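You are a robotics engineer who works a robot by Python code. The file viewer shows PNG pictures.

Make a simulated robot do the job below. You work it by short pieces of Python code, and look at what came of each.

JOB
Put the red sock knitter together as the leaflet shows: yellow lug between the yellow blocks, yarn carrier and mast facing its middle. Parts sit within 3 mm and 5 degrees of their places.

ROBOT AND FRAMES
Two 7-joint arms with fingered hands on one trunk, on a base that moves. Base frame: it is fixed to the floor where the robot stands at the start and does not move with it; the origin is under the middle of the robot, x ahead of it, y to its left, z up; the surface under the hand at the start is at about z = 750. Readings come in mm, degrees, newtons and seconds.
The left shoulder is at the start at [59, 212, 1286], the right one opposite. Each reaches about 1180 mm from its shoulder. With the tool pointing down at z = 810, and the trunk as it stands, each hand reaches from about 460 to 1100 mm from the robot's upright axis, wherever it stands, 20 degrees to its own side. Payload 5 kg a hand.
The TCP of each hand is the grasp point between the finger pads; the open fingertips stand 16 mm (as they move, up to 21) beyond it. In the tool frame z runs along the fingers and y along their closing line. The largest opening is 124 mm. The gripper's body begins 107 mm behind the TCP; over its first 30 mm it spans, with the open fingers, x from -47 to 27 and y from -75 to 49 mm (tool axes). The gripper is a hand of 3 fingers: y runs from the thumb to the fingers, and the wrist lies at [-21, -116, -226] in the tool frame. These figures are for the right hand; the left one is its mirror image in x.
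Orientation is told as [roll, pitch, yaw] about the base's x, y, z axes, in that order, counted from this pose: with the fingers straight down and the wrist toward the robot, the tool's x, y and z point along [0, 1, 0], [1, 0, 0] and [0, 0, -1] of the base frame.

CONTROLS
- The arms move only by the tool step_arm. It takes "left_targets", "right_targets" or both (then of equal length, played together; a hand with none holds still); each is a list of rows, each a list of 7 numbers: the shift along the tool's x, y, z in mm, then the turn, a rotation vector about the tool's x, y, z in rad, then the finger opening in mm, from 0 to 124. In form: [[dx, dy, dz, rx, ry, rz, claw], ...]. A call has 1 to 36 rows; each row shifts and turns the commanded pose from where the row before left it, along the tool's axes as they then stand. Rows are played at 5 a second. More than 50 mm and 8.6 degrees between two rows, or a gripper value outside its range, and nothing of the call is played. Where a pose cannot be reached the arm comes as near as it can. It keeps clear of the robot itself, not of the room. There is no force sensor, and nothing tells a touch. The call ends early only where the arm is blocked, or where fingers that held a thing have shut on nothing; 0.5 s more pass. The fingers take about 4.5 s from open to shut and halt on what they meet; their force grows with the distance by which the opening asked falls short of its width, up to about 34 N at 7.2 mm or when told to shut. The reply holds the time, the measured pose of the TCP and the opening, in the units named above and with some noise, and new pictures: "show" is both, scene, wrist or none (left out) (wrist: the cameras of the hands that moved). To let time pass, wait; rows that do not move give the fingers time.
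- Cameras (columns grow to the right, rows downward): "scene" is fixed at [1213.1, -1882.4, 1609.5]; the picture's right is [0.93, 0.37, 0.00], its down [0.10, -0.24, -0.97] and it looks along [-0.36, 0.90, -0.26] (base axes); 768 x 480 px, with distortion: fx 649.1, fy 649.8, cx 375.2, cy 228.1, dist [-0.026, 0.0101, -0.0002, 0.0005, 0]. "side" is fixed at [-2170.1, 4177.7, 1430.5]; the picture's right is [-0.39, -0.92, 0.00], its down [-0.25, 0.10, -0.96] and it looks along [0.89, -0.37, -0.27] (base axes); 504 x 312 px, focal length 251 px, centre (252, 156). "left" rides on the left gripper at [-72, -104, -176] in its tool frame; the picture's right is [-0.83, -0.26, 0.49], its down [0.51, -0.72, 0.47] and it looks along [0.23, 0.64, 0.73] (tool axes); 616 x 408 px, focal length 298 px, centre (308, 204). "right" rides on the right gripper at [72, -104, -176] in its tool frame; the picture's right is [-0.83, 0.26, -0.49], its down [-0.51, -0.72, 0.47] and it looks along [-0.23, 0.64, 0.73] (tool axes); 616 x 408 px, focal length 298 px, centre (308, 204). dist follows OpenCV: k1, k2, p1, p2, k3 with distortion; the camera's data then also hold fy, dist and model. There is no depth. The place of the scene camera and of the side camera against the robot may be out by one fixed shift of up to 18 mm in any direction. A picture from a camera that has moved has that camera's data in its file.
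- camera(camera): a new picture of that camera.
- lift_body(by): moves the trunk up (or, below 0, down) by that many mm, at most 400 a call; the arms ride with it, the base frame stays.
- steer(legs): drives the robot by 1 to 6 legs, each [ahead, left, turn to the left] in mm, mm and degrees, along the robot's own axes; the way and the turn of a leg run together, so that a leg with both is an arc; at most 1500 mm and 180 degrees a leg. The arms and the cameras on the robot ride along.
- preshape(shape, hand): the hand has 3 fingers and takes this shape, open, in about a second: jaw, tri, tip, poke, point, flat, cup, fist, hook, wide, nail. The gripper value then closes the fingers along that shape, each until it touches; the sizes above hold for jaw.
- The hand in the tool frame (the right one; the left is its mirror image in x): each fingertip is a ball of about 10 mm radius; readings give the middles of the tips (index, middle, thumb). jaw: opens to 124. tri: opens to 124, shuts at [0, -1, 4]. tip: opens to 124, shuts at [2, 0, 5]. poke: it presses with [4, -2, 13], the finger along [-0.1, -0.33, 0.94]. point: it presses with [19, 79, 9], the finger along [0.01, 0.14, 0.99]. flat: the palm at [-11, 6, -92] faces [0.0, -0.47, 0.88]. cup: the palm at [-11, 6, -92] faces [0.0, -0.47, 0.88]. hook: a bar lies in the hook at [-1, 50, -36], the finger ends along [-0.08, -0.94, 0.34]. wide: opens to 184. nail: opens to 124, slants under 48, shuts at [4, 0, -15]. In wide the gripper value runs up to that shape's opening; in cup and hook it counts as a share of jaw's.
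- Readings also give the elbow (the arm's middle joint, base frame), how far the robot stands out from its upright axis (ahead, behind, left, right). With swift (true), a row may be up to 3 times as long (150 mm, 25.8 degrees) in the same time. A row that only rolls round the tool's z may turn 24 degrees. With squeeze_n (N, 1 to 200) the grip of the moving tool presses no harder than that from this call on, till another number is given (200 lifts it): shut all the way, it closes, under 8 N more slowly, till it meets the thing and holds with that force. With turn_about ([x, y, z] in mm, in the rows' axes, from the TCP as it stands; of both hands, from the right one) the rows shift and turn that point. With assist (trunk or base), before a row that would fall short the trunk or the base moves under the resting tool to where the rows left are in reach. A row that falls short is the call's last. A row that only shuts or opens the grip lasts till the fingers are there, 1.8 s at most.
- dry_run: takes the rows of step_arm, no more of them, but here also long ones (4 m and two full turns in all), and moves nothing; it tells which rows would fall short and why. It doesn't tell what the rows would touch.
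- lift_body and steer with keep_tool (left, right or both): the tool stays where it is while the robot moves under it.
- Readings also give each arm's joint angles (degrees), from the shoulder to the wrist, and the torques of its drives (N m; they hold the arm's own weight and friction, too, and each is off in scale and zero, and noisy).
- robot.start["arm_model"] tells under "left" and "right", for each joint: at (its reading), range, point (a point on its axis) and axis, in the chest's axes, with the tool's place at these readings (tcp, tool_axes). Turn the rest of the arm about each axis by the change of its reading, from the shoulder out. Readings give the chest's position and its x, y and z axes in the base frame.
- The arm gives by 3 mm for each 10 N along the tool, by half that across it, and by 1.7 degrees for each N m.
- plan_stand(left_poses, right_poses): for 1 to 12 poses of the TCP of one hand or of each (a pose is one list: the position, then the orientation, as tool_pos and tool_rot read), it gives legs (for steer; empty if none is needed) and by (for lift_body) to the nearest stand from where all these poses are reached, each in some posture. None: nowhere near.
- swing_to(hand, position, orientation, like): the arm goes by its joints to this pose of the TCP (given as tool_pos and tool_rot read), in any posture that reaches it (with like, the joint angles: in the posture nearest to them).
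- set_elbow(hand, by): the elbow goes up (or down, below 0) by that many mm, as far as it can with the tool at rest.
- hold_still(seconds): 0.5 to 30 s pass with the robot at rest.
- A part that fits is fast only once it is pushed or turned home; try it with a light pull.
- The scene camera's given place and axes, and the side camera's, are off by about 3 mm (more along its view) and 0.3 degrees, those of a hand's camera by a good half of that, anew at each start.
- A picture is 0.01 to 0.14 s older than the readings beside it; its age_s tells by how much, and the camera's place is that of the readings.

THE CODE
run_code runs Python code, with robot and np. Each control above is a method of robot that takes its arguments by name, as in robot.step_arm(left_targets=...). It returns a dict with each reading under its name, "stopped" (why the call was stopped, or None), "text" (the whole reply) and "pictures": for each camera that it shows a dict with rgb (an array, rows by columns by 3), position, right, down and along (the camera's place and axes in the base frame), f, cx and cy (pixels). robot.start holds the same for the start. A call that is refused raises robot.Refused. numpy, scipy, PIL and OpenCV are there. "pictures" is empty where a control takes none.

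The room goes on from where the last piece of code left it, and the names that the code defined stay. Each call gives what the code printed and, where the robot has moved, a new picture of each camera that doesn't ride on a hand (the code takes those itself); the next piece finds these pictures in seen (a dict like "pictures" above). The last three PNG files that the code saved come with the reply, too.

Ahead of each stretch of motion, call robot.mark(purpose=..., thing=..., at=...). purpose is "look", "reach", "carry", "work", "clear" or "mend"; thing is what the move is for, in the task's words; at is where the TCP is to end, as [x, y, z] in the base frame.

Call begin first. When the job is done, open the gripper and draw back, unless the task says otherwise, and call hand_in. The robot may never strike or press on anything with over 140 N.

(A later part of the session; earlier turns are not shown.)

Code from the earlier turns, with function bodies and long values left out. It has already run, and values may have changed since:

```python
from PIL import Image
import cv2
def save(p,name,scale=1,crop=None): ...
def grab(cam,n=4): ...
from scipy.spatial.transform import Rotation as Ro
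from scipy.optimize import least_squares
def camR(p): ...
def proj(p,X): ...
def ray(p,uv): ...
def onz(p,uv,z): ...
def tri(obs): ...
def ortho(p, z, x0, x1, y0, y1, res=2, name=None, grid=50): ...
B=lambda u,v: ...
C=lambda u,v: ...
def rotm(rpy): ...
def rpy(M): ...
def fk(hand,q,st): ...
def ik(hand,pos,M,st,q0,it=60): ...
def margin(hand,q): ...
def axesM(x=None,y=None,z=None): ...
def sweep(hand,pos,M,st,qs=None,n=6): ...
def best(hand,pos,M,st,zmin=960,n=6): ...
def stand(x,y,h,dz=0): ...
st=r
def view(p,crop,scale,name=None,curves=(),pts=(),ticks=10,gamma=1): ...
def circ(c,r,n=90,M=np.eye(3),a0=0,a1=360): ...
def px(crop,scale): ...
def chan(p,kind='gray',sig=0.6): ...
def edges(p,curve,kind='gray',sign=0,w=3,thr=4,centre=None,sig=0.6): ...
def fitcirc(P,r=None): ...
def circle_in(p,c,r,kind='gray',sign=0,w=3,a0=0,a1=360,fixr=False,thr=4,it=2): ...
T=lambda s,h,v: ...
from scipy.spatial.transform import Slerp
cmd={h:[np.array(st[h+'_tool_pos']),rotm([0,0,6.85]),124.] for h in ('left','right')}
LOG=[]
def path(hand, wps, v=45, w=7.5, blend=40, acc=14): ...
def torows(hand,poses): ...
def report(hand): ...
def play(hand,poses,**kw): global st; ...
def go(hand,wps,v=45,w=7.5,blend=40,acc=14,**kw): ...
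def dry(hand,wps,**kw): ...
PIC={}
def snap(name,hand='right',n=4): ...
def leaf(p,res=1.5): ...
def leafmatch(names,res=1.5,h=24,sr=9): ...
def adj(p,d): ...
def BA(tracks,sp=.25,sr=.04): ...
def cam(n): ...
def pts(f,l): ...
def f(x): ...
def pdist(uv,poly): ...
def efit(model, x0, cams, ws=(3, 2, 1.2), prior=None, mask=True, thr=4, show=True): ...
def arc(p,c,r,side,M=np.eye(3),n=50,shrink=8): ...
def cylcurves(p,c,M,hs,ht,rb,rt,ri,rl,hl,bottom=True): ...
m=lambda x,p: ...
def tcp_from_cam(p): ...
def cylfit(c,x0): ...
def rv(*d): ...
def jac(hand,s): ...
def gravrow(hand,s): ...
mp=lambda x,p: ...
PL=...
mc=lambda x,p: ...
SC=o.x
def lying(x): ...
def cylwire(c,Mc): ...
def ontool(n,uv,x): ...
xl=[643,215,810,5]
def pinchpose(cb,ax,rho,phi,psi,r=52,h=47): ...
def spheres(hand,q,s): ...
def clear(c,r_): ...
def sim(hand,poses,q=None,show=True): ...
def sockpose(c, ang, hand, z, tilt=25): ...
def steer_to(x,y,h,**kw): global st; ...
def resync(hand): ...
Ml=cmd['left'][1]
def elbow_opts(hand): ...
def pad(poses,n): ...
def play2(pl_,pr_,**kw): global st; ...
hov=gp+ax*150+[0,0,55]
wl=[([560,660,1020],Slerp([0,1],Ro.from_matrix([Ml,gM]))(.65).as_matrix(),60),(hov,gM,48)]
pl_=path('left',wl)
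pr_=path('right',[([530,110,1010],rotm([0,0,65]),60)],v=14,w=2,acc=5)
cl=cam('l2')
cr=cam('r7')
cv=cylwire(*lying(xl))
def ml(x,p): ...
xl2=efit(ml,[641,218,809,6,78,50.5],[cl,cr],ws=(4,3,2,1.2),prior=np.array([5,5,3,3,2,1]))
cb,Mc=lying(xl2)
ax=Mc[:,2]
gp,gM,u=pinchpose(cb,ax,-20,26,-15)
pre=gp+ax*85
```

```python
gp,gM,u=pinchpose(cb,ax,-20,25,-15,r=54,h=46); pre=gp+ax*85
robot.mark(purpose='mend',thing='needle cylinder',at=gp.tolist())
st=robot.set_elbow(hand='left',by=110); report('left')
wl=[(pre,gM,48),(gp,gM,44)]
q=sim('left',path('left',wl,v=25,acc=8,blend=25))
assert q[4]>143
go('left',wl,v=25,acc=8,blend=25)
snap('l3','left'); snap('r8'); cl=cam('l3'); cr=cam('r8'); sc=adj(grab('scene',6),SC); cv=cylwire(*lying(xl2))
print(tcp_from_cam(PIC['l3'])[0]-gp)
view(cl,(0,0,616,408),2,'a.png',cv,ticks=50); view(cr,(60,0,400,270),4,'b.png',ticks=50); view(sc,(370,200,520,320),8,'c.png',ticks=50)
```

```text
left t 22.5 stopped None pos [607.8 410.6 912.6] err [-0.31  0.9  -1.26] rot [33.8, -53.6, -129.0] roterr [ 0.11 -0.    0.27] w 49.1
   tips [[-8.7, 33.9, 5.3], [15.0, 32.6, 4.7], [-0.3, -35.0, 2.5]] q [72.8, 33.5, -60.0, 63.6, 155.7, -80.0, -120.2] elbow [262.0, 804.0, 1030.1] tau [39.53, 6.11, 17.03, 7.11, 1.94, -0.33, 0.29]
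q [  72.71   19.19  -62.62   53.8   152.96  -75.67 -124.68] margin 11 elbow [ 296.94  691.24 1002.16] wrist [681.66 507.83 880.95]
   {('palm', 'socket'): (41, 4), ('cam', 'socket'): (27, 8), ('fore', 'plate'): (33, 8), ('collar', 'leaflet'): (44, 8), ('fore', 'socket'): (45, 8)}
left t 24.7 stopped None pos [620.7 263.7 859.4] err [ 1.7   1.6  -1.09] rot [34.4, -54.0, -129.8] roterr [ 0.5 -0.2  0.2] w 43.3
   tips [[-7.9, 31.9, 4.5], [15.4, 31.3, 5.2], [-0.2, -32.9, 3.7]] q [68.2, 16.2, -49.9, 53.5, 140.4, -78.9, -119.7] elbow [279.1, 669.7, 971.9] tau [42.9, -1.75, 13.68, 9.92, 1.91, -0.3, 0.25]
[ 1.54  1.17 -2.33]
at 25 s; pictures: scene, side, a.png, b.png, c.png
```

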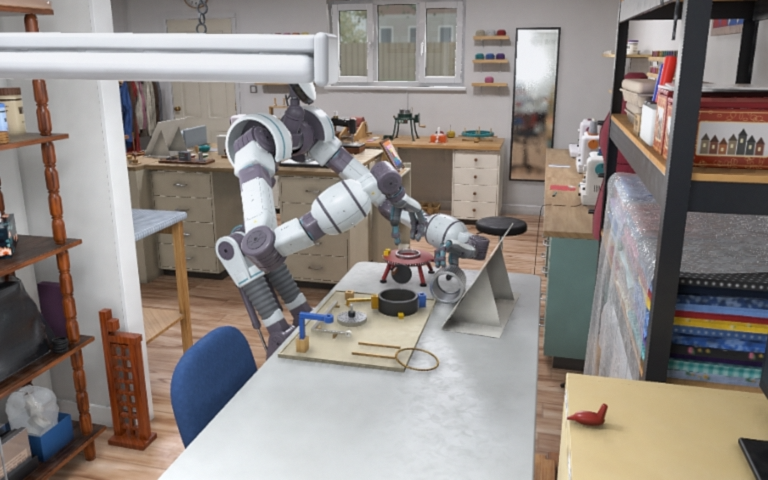

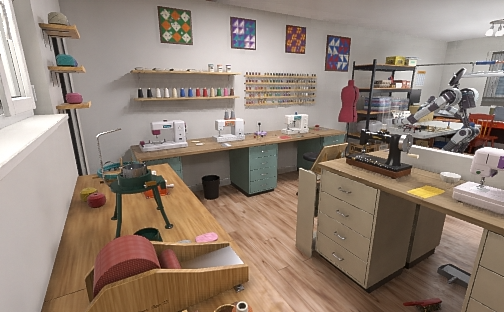

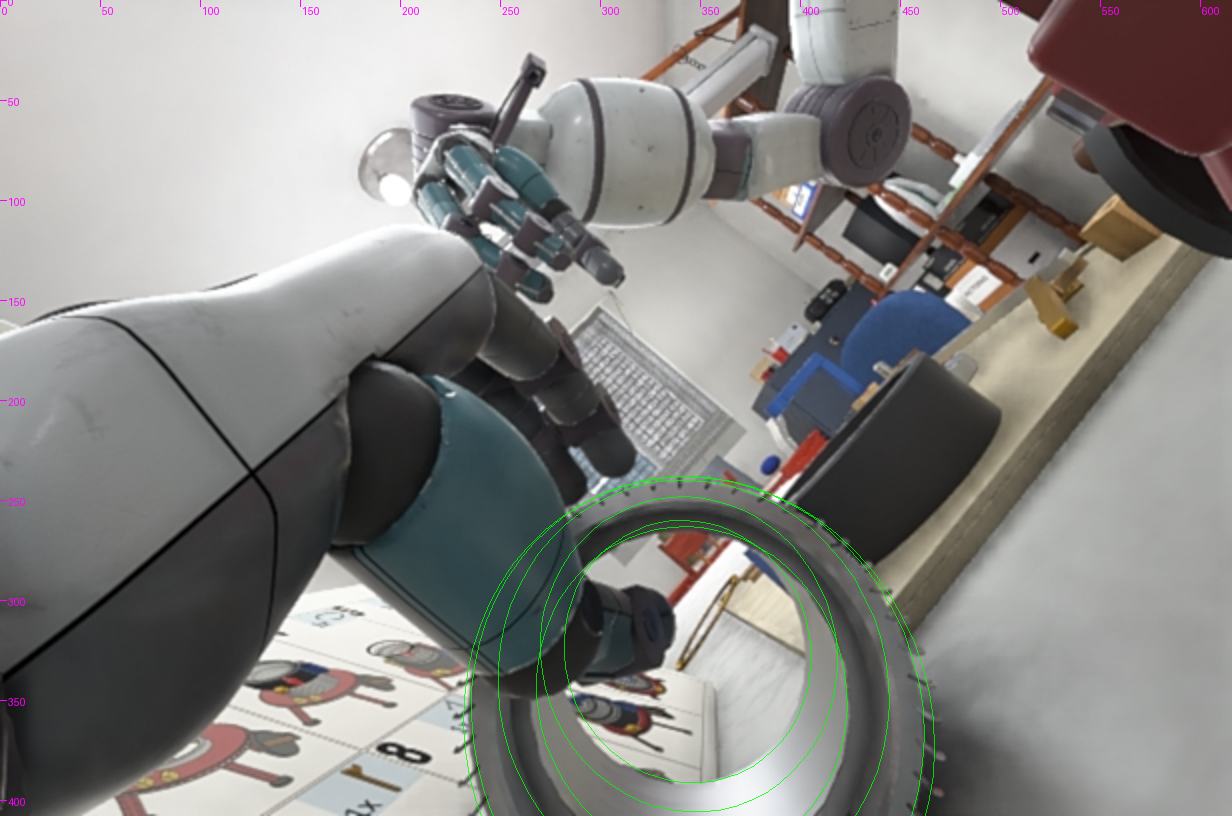

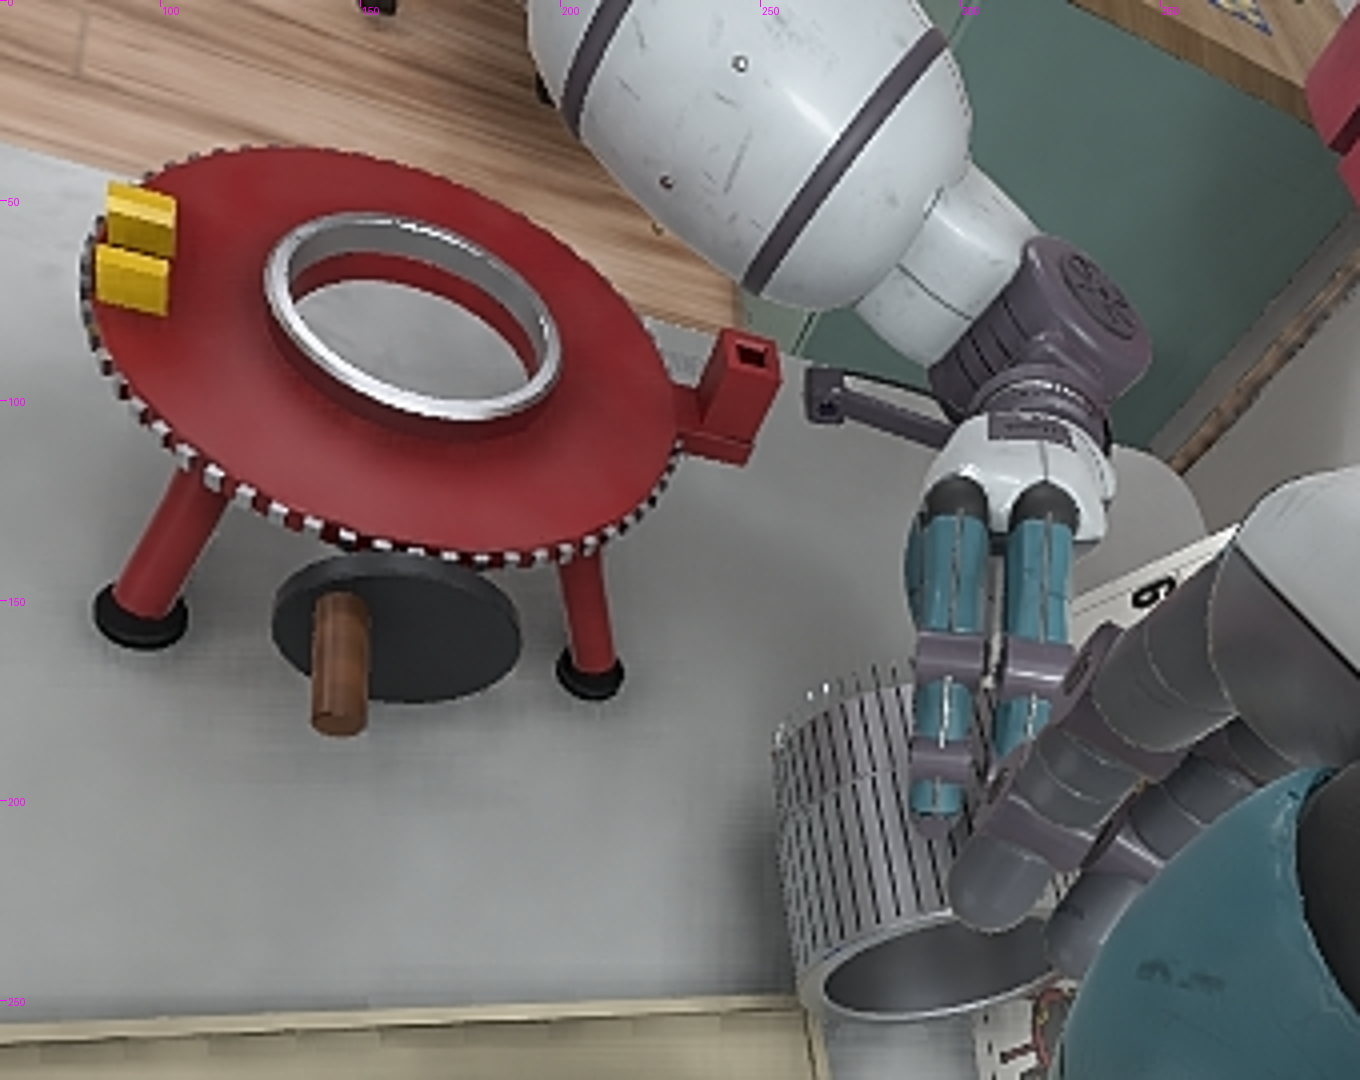

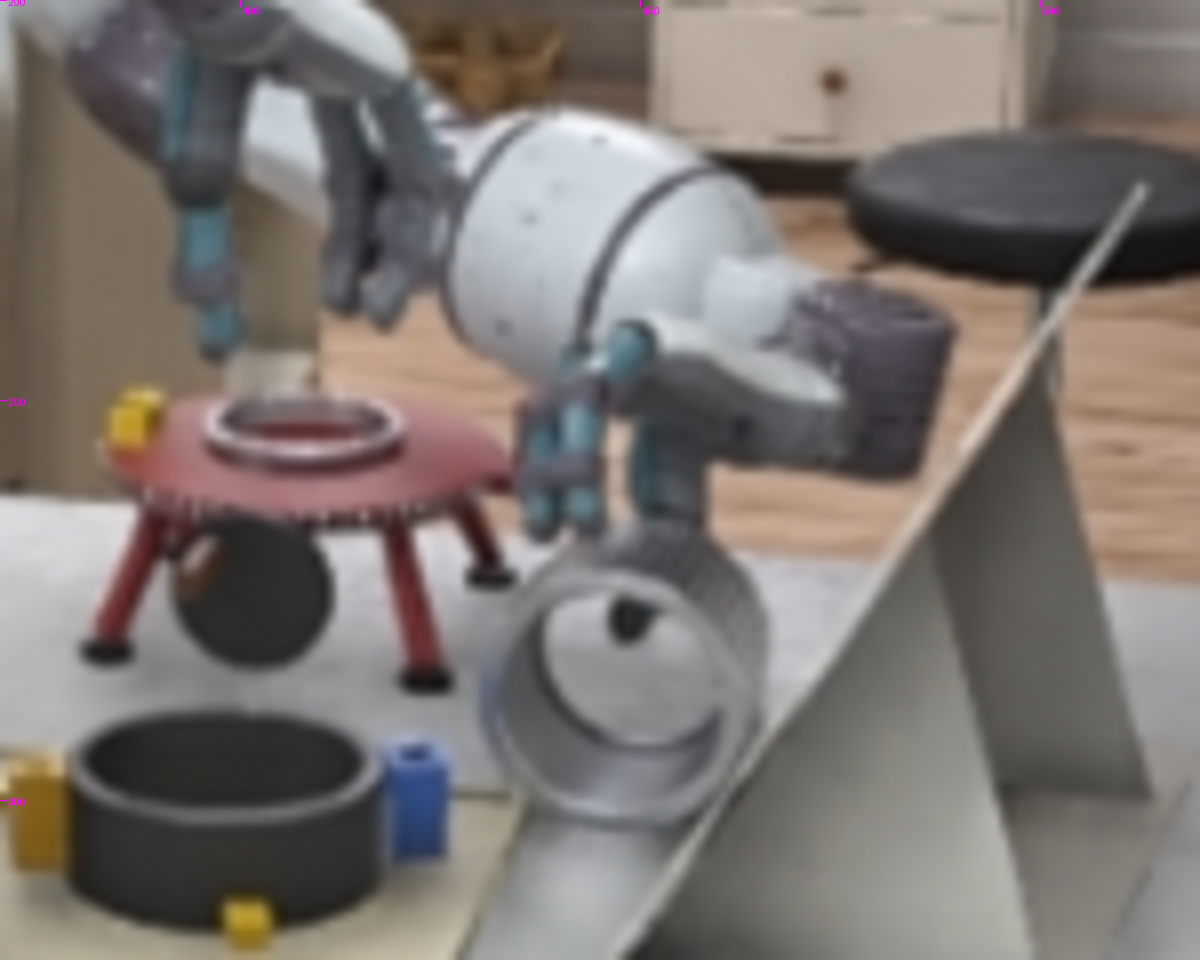

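```python
g1=gp+[-1,-1,2]
play('left',[(g1,gM,30),(g1,gM,0),(g1,gM,0)])
snap('l4','left')
go('left',[(g1+[-3,0,20],gM,0)],v=8,acc=4)
snap('l5','left'); snap('r9'); cl=cam('l5'); cr=cam('r9'); sc=adj(grab('scene',6),SC); cv=cylwire(*lying(xl2))
efit(mp,PL,[cam('r7')],prior=np.array([5,5,.01,.01])); efit(mp,PL,[cr],prior=np.array([5,5,.01,.01]))
im=Image.new('RGB',(1500,780)); im.paste(view(cam('l4'),(230,148,480,408),3,ticks=50),(0,0)); im.paste(view(cl,(230,148,480,408),3,ticks=50),(750,0)); im.save('a.png')
view(cr,(60,0,400,270),4,'b.png',ticks=50); view(sc,(370,200,520,320),8,'c.png',ticks=50)
```

```text
left t 26.7 stopped None pos [617.9 260.8 861.7] err [-0.1  -0.3  -0.79] rot [35.6, -55.3, -131.2] roterr [-0.94  0.12 -0.22] w 15.7
   tips [[-12.7, 12.6, 4.4], [16.7, 15.1, 4.5], [-1.7, -12.3, -1.1]] q [67.9, 15.7, -49.4, 53.1, 141.1, -79.7, -120.0] elbow [279.9, 666.0, 974.4] tau [42.07, 2.23, 13.19, 8.42, 0.85, 0.47, 0.09]
left t 28.1 stopped None pos [616.  263.4 880.5] err [ 1.    2.3  -1.99] rot [34.6, -54.5, -129.9] roterr [0.04 0.03 0.26] w 12.4
   tips [[-13.1, 10.0, 3.0], [14.3, 8.7, 1.1], [-2.2, -13.8, 1.3]] q [67.7, 17.4, -48.9, 57.7, 140.2, -77.4, -116.9] elbow [275.6, 678.5, 974.0] tau [47.28, -1.7, 16.51, 13.5, 3.69, -0.26, 0.23]
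fit [423.05 436.22 838.37  97.56] +- [0.09 0.1  0.01 0.01]
    [(94, -0.19, 0.2)]
fit [421.73 435.9  838.37  97.56] +- [0.   0.1  0.01 0.01]
    [(94, -0.15, 0.19)]
at 28 s; pictures: scene, side, a.png, b.png, c.png
```

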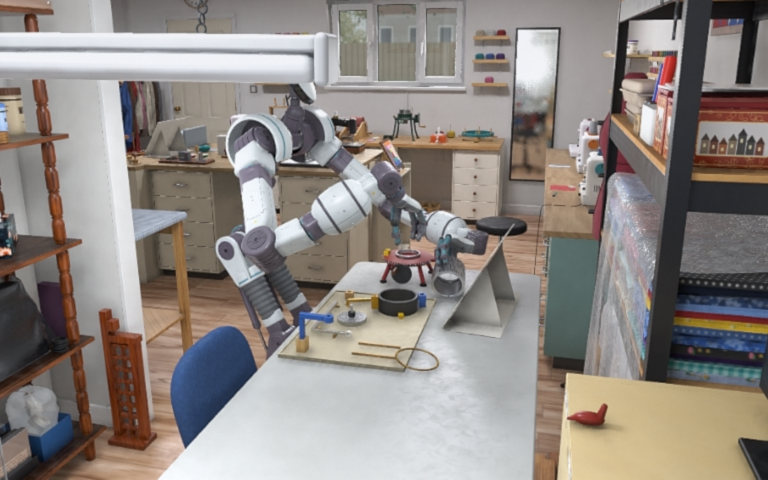

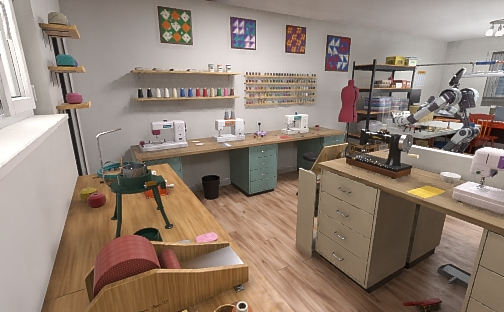

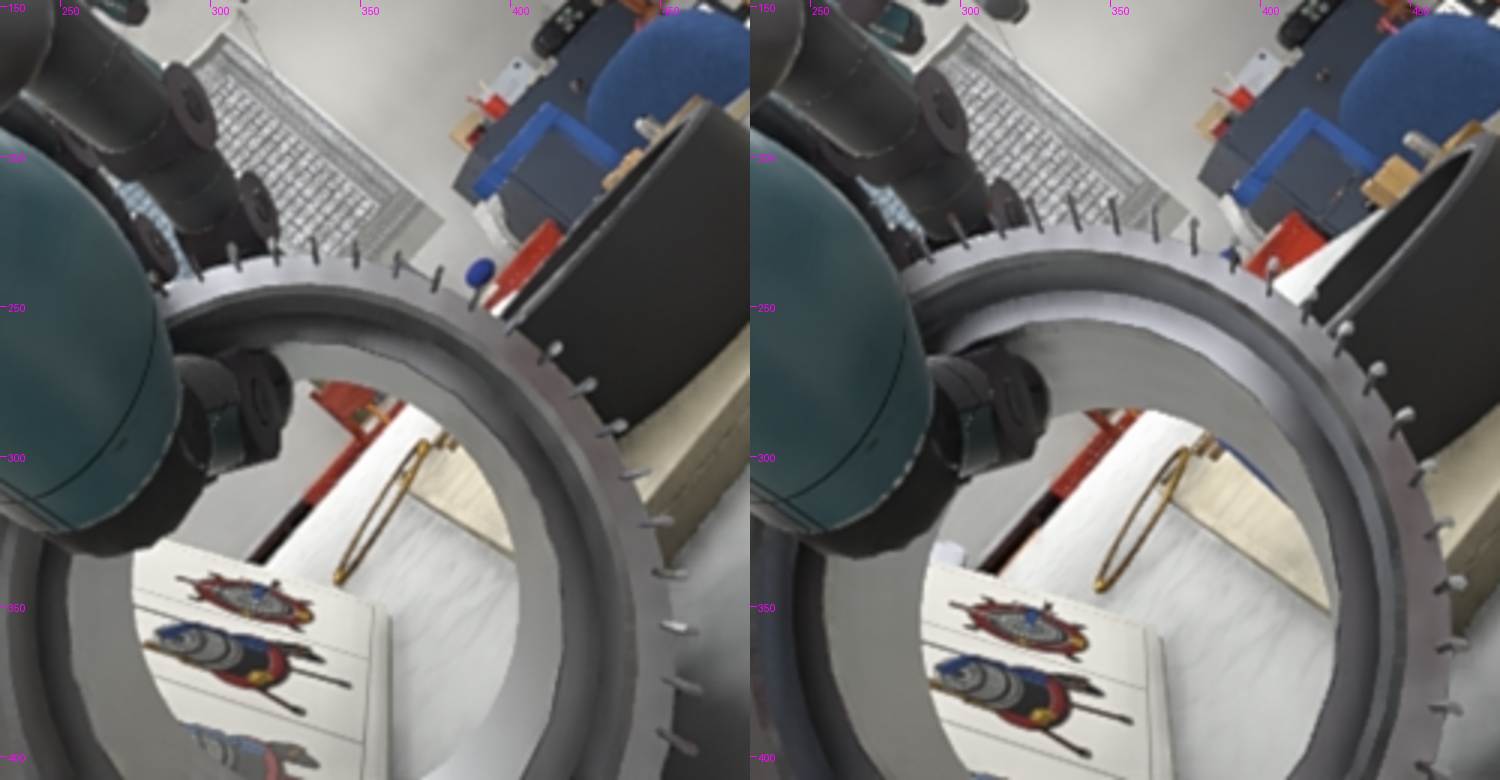

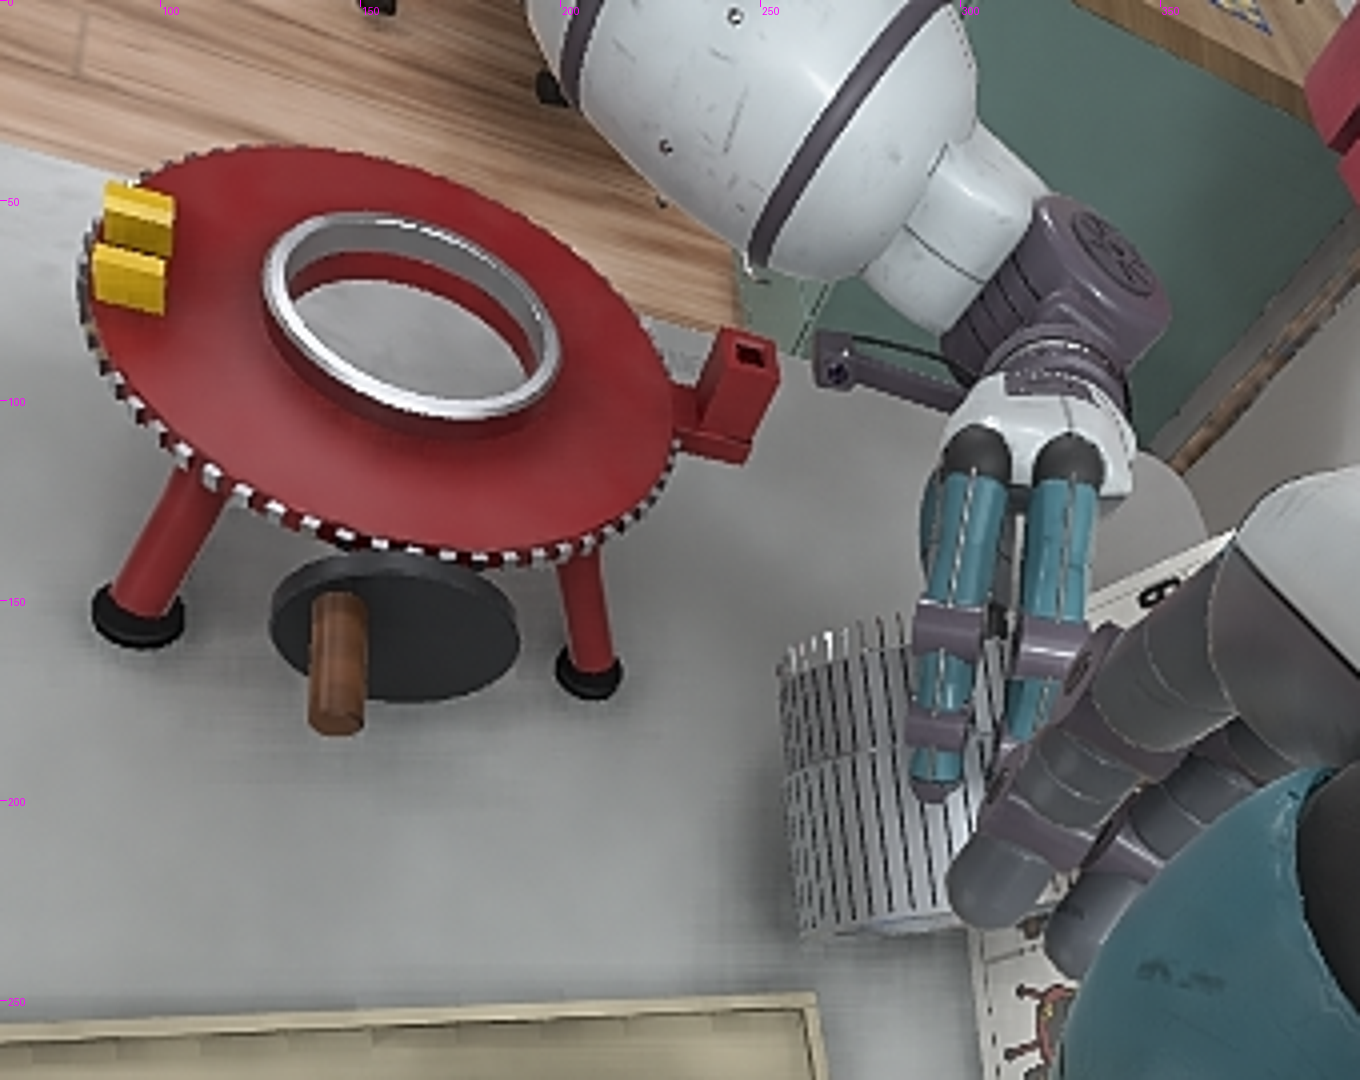

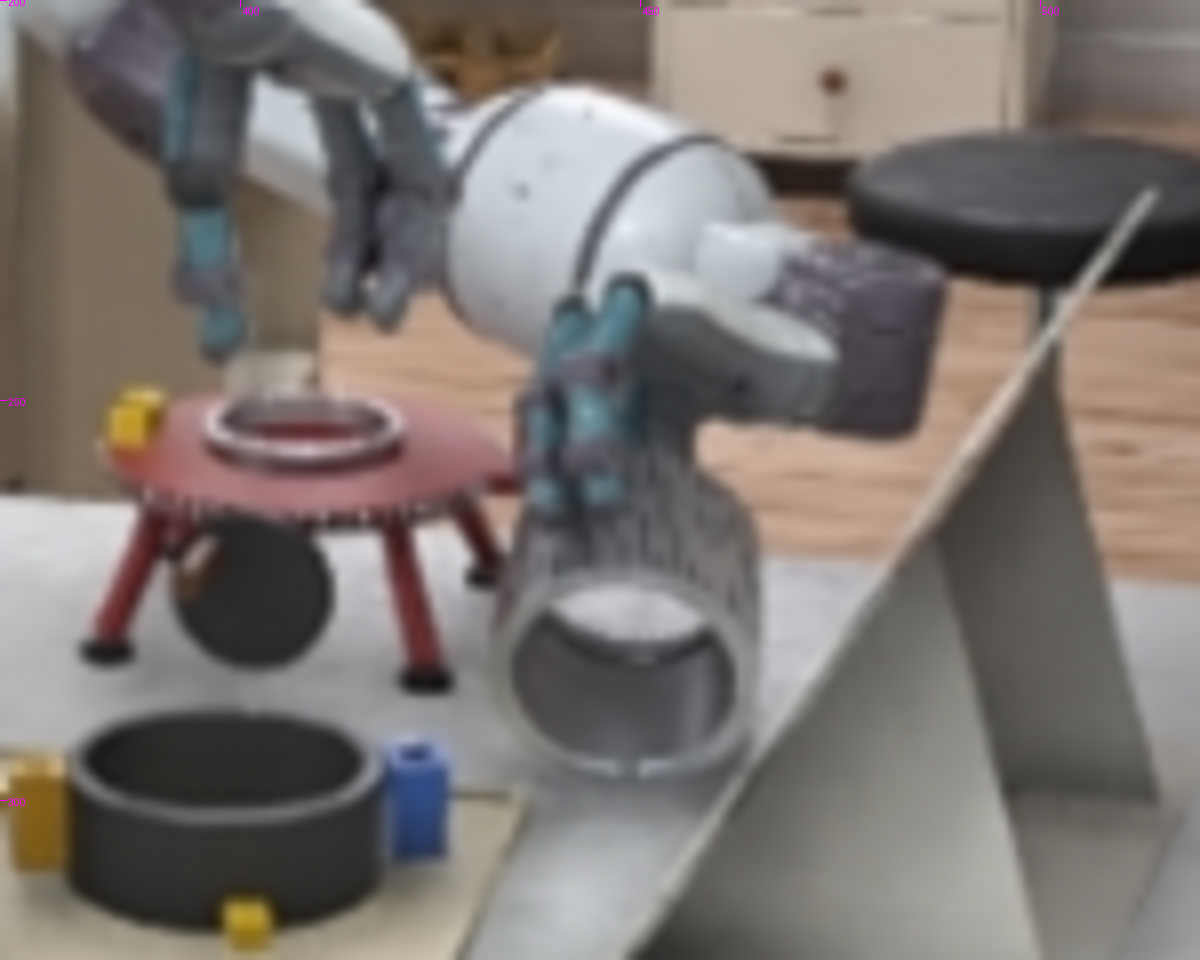

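```python
f3=lambda u_,v_:(230+(u_-750)/3,148+v_/3); f4=px((60,0),4)
def pts(f,l): return np.array([f(*q) for q in l])
obs=[(cl,pts(f3,[(1020,324),(1100,319),(1200,350),(1290,420),(1345,520),(1366,630),(1350,740),(825,600),(835,720)]),79.2,44),
(cl,pts(f3,[(1060,412),(1150,412),(1240,455),(1305,530),(1336,630),(1325,740),(920,620),(935,715),(935,530)]),0,50),
(cr,pts(f4,[(803,933),(850,920),(900,915)]),0,60),(cr,pts(f4,[(785,772),(830,757),(880,750)]),60,60)]
def frame(z):
    z=z/np.linalg.norm(z); x=np.array([1.,0,0])-z*z[0]; return axesM(x=x/np.linalg.norm(x),z=z)
def ptsfit(obs,c0,z0):
    M0=frame(np.array(z0,float))
    def f(x):
        M=M0@rv(x[3],x[4],0); return np.concatenate([pdist(uv,proj(p,circ(x[:3]+h*M[:,2],r_,120,M))) for p,uv,h,r_ in obs])
    o=least_squares(f,np.r_[c0,0,0]); print(o.fun.std()); return o.x[:3],M0@rv(o.x[3],o.x[4],0)
cb,Mc=ptsfit(obs,[640,240,810],[-.1,.9,.4]); q5,M5=tcp_from_cam(PIC['l5'])
print(cb,Mc[:,2]); ih_c=M5.T@(cb-q5); ih_a=M5.T@Mc[:,2]; print('in hand',ih_c,ih_a)
for t in st['left_fingertips']:
    v=np.array(t)-ih_c; print('h',v@ih_a,'r',np.linalg.norm(v-(v@ih_a)*ih_a))
def align(a_,b_):
    a_=a_/np.linalg.norm(a_); b_=np.array(b_,float); c_=np.cross(a_,b_); s_=np.linalg.norm(c_)
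    return np.eye(3) if s_<1e-9 else Ro.from_rotvec(c_/s_*np.arctan2(s_,a_@b_)).as_matrix()
Mu=rv(0,0,25)@align(Mc[:,2],[0,0,1])@gM; pu=np.array([598,300,785])-Mu@ih_c; print(pu,rpy(Mu))
wl=[(cmd['left'][0]+[-5,0,12],Slerp([0,1],Ro.from_matrix([gM,Mu]))(.25).as_matrix()),(pu,Mu)]
ps_=path('left',wl,v=20,w=5,acc=5); sim('left',ps_); dry('left',wl,v=20,w=5,acc=5)
for p_,M_,_ in ps_:
    P_=np.vstack(cylwire(p_+M_@ih_c,frame(M_@ih_a)))[::4]; d=[clear(c_,0) for c_ in P_]; print({k:round(min(x_[k] for x_ in d)) for k in ('table','plate','socket','leaflet')},end=' ')
```

```text
1.4033653923045997
[641.35 242.18 816.47] [-0.23  0.93  0.28]
in hand [  7.23 -53.68  49.38] [-0.28 -0.1  -0.95]
h 43.390487712596844 r 68.82002888420965
h 37.53926838526616 r 69.73040191697244
h 44.37417294327682 r 44.9609263063578
[615.68 243.75 828.53] [-16.57   5.98 -79.52]
q [ 94.63  16.04 -88.72  65.55 106.64 -60.84 -33.82] margin 39 elbow [ 379.1  661.6 1139.4] wrist [ 682.   350.9 1049.6]
   {('cam', 'socket'): (17, 2), ('fore', 'plate'): (28, 0), ('fore', 'socket'): (43, 0)}
19 every row is in reach
left fingertips at the last pose, as now bent (base frame): [[606.0, 233.0, 826.0], [632.0, 240.0, 820.0], [611.0, 258.0, 828.0]]
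{'table': 10, 'plate': 72, 'socket': 98, 'leaflet': 10} {'table': 12, 'plate': 69, 'socket': 94, 'leaflet': 12} {'table': 14, 'plate': 65, 'socket': 89, 'leaflet': 15} {'table': 17, 'plate': 60, 'socket': 82, 'leaflet': 20} {'table': 19, 'plate': 56, 'socket': 76, 'leaflet': 23} {'table': 20, 'plate': 53, 'socket': 71, 'leaflet': 26} {'table': 20, 'plate': 51, 'socket': 68, 'leaflet': 27} {'table': 19, 'plate': 50, 'socket': 66, 'leaflet': 28} {'table': 18, 'plate': 48, 'socket': 64, 'leaflet': 29} {'table': 18, 'plate': 48, 'socket': 64, 'leaflet': 29} {'table': 18, 'plate': 48, 'socket': 64, 'leaflet': 30} {'table': 19, 'plate': 49, 'socket': 65, 'leaflet': 31} {'table': 21, 'plate': 51, 'socket': 67, 'leaflet': 33} {'table': 23, 'plate': 53, 'socket': 70, 'leaflet': 33} {'table': 26, 'plate': 56, 'socket': 74, 'leaflet': 34} {'table': 29, 'plate': 57, 'socket': 79, 'leaflet': 34} {'table': 32, 'plate': 57, 'socket': 81, 'leaflet': 35} {'table': 34, 'plate': 58, 'socket': 83, 'leaflet': 35} {'table': 35, 'plate': 57, 'socket': 83, 'leaflet': 35}
at 28 s; pictures: scene, side
```

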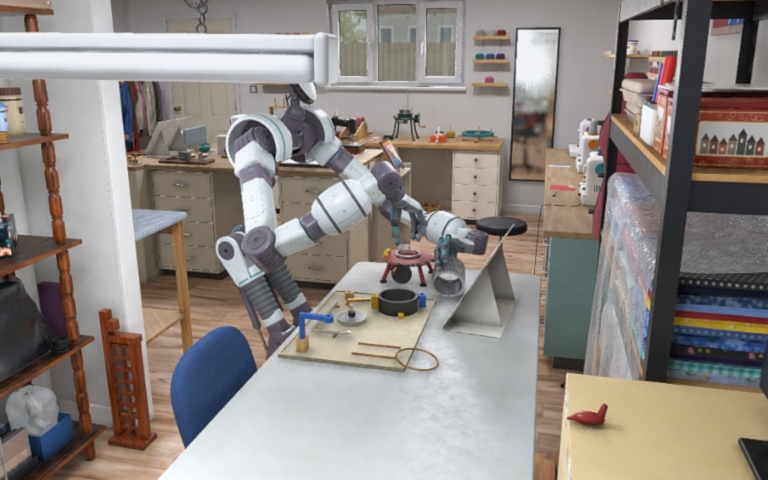

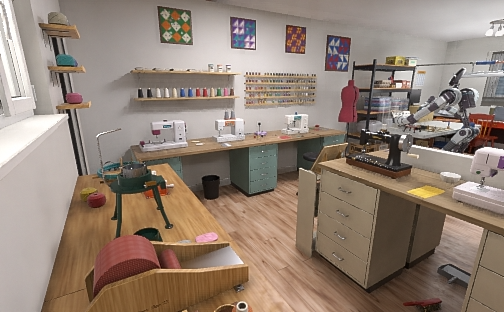

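```python
wl=[(cmd['left'][0]+[0,0,14],Slerp([0,1],Ro.from_matrix([gM,Mu]))(.25).as_matrix()),(pu+[0,0,-5],Mu)]
go('left',wl,v=20,w=5,acc=5)
snap('l6','left'); snap('r10'); cl=cam('l6'); cr=cam('r10'); sc=adj(grab('scene',6),SC)
q6,M6=tcp_from_cam(PIC['l6']); cv=cylwire(q6+M6@ih_c,frame(M6@ih_a))
view(cl,(200,128,520,408),4,'a.png',cv,ticks=50); view(cr,(60,0,400,270),4,'b.png',cv,ticks=50); view(sc,(370,200,520,320),8,'c.png',cv,ticks=50)
```

```text
left t 33.1 stopped None pos [617.4 245.8 821.9] err [ 1.72  2.05 -1.63] rot [-16.6, 6.2, -79.4] roterr [0.21 0.07 0.12] w 12.4
   tips [[-4.3, 10.0, 2.8], [14.7, 11.1, 2.7], [2.6, -14.2, 1.2]] q [94.1, 15.7, -89.0, 64.5, 106.7, -60.7, -34.5] elbow [374.9, 659.1, 1139.2] tau [52.12, -3.46, 22.21, 3.71, 1.85, 0.39, 0.45]
at 33 s; pictures: scene, side, a.png, b.png, c.png
```

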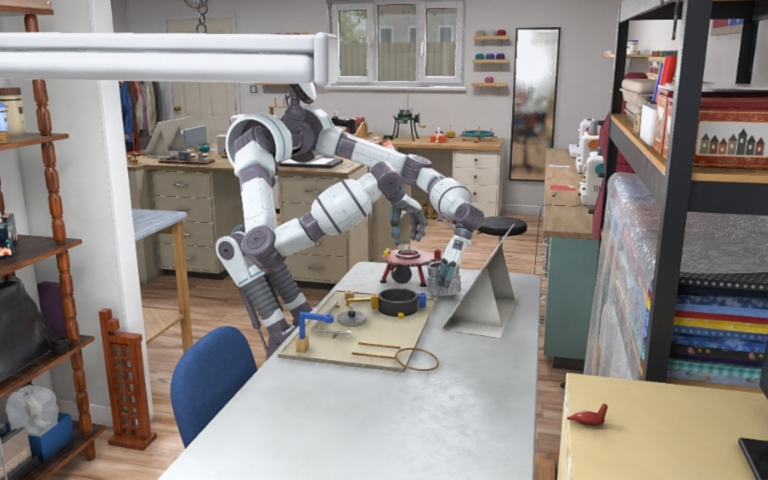

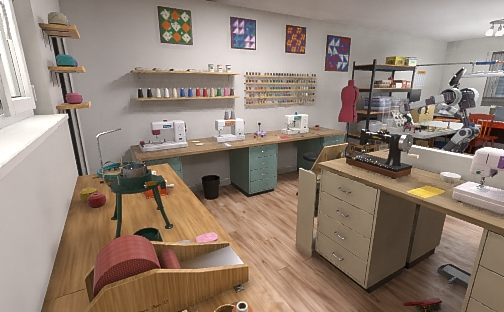

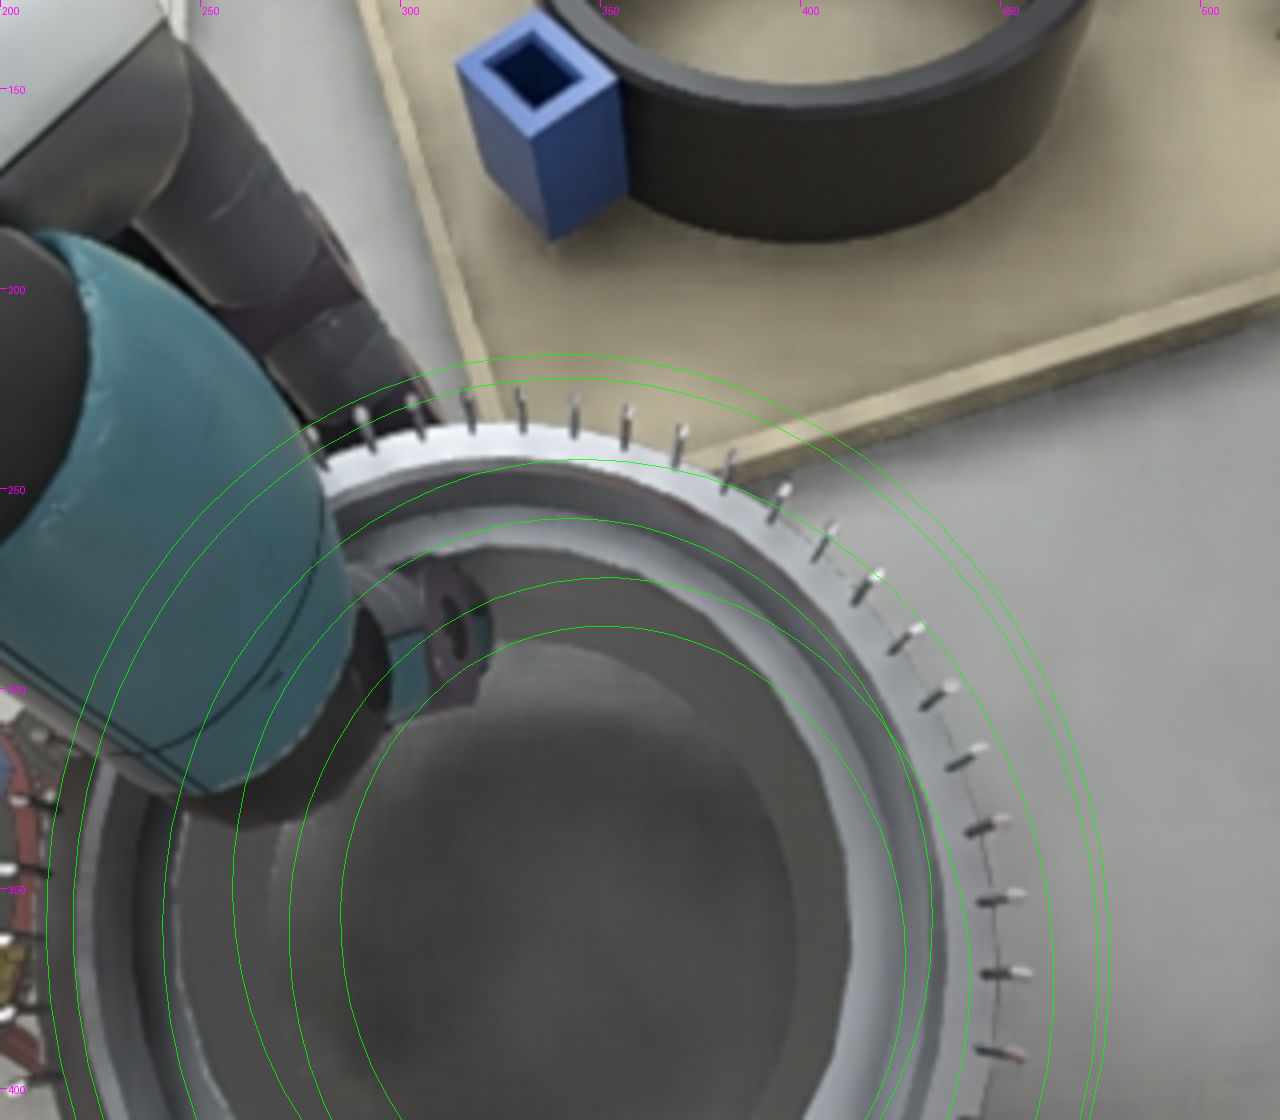

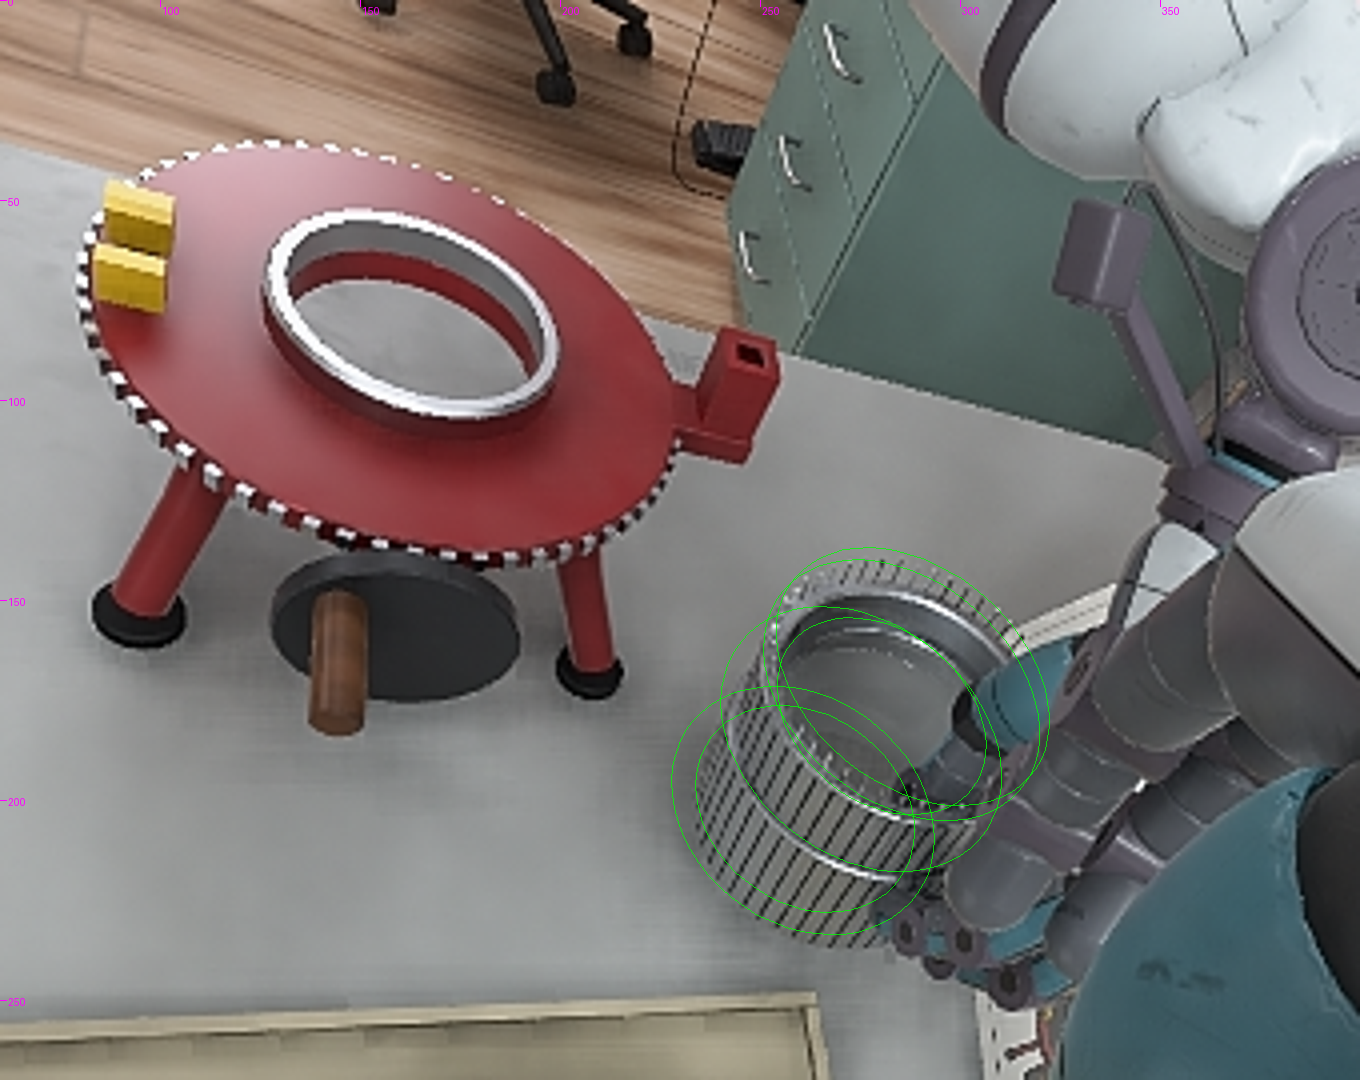

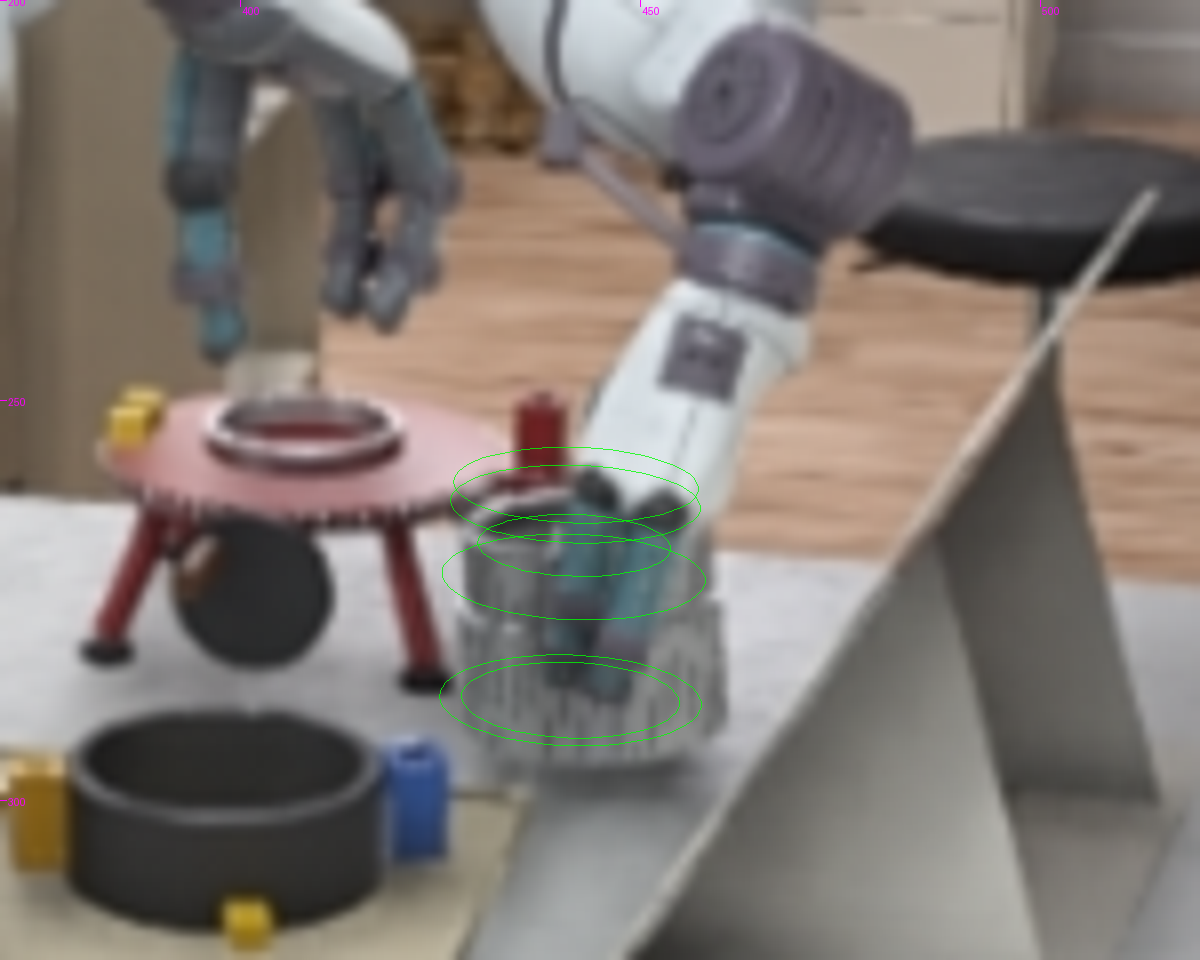

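```python
f5=px((200,128),4)
obs=[(cl,pts(f5,[(440,552),(520,547),(620,572),(720,640),(800,745),(845,880),(845,1010),(815,1100),(178,870),(185,1020)]),79.2,44),
(cl,pts(f5,[(530,641),(620,660),(710,720),(775,820),(797,940),(780,1050),(272,880),(280,1010)]),0,50),
(cr,pts(f4,[(697,790),(705,850),(750,915),(830,948)]),0,60),(cr,pts(f4,[(728,730),(750,800),(800,852),(880,882)]),60,60),(cr,pts(f4,[(775,720),(830,790),(900,822),(870,590),(960,615)]),95.5,56.8)]
cb,Mc=ptsfit(obs,q6+M6@ih_c,[0,0,1]); print(cb,Mc[:,2])
LM=np.zeros((408,616),np.uint8); cv2.fillPoly(LM,[np.array([(0,0),(250,100),(312,233),(284,250),(290,265),(315,264),(327,280),(324,308),(300,312),(275,339),(245,339),(195,310),(150,408),(0,408)],np.int32)],1)
def mhang(x,p):
    M=rv(x[3],x[4],0); c=x[:3]; a_=M[:,2]
    if p['hand']=='left': return [(arc(p,c+79.2*a_,43.9,'all',M),'gray',1,c+79*a_),(arc(p,c,50,'all',M),'gray',0,c)]
    return [(arc(p,c,60.1,'near',M),'gray',0,c),(arc(p,c+95.6*a_,56.8,'near',M),'gray',-1,c+95*a_),(arc(p,c+60*a_,60.1,'near',M),'gray',-1,c+60*a_)]
def hangfit(n,x0):
    c=cam(n); c['mask']=LM; x=efit(mhang,x0,[c],ws=(5,3,2,1.2),prior=np.array([5,5,5,4,4]),thr=2); q_,M_=tcp_from_cam(PIC[n]); ic=M_.T@(x[:3]-q_); ia=M_.T@rv(x[3],x[4],0)[:,2]
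    print('in hand',ic,ia*100,[(round(float((np.array(t)-ic)@ia),1),round(float(np.linalg.norm(np.cross(np.array(t)-ic,ia))),1)) for t in PIC[n]['st']['left_fingertips']]); return x,ic,ia
xh,ih_c,ih_a=hangfit('l6',np.r_[cb,np.degrees([-Mc[1,2],Mc[0,2]])])
st=robot.hold_still(seconds=2); report('left'); snap('l7','left')
xh,ih_c,ih_a=hangfit('l7',xh)
view(cam('l7'),(200,128,520,408),4,'a.png',[m_[0] for m_ in mhang(xh,cam('l7'))],ticks=50)
```

```text
0.7821446397508272
[615.01 298.69 766.27] [-0.09  0.04  0.99]
fit [615.18 299.09 767.56  -1.86  -5.7 ] +- [0.05 0.07 0.13 0.07 0.05]
    [(48, -0.06, 0.21), (41, 0.1, 0.14)]
in hand [ 24.9  -47.39  53.68] [-36.96 -15.8  -91.57] [(48.3, 66.3), (41.2, 66.5), (51.0, 41.8)]
left t 35.1 stopped None pos [617.1 245.1 822.4] err [ 1.42  1.35 -1.13] rot [-16.6, 6.2, -79.4] roterr [0.21 0.07 0.12] w 12.5
   tips [[-4.3, 10.0, 2.8], [15.9, 11.6, 2.2], [2.6, -14.2, 1.2]] q [94.1, 15.7, -88.9, 64.4, 106.8, -60.7, -34.5] elbow [374.9, 659.1, 1139.2] tau [52.23, -4.07, 21.19, 4.2, 1.8, 0.52, 0.37]
fit [615.73 297.63 767.87  -2.02  -5.66] +- [0.04 0.07 0.13 0.07 0.05]
    [(46, -0.04, 0.2), (42, 0.02, 0.11)]
in hand [ 25.04 -47.42  53.52] [-37.04 -15.88 -91.52] [(48.2, 66.4), (41.0, 67.2), (50.9, 41.9)]
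at 35 s; pictures: scene, side, a.png
```

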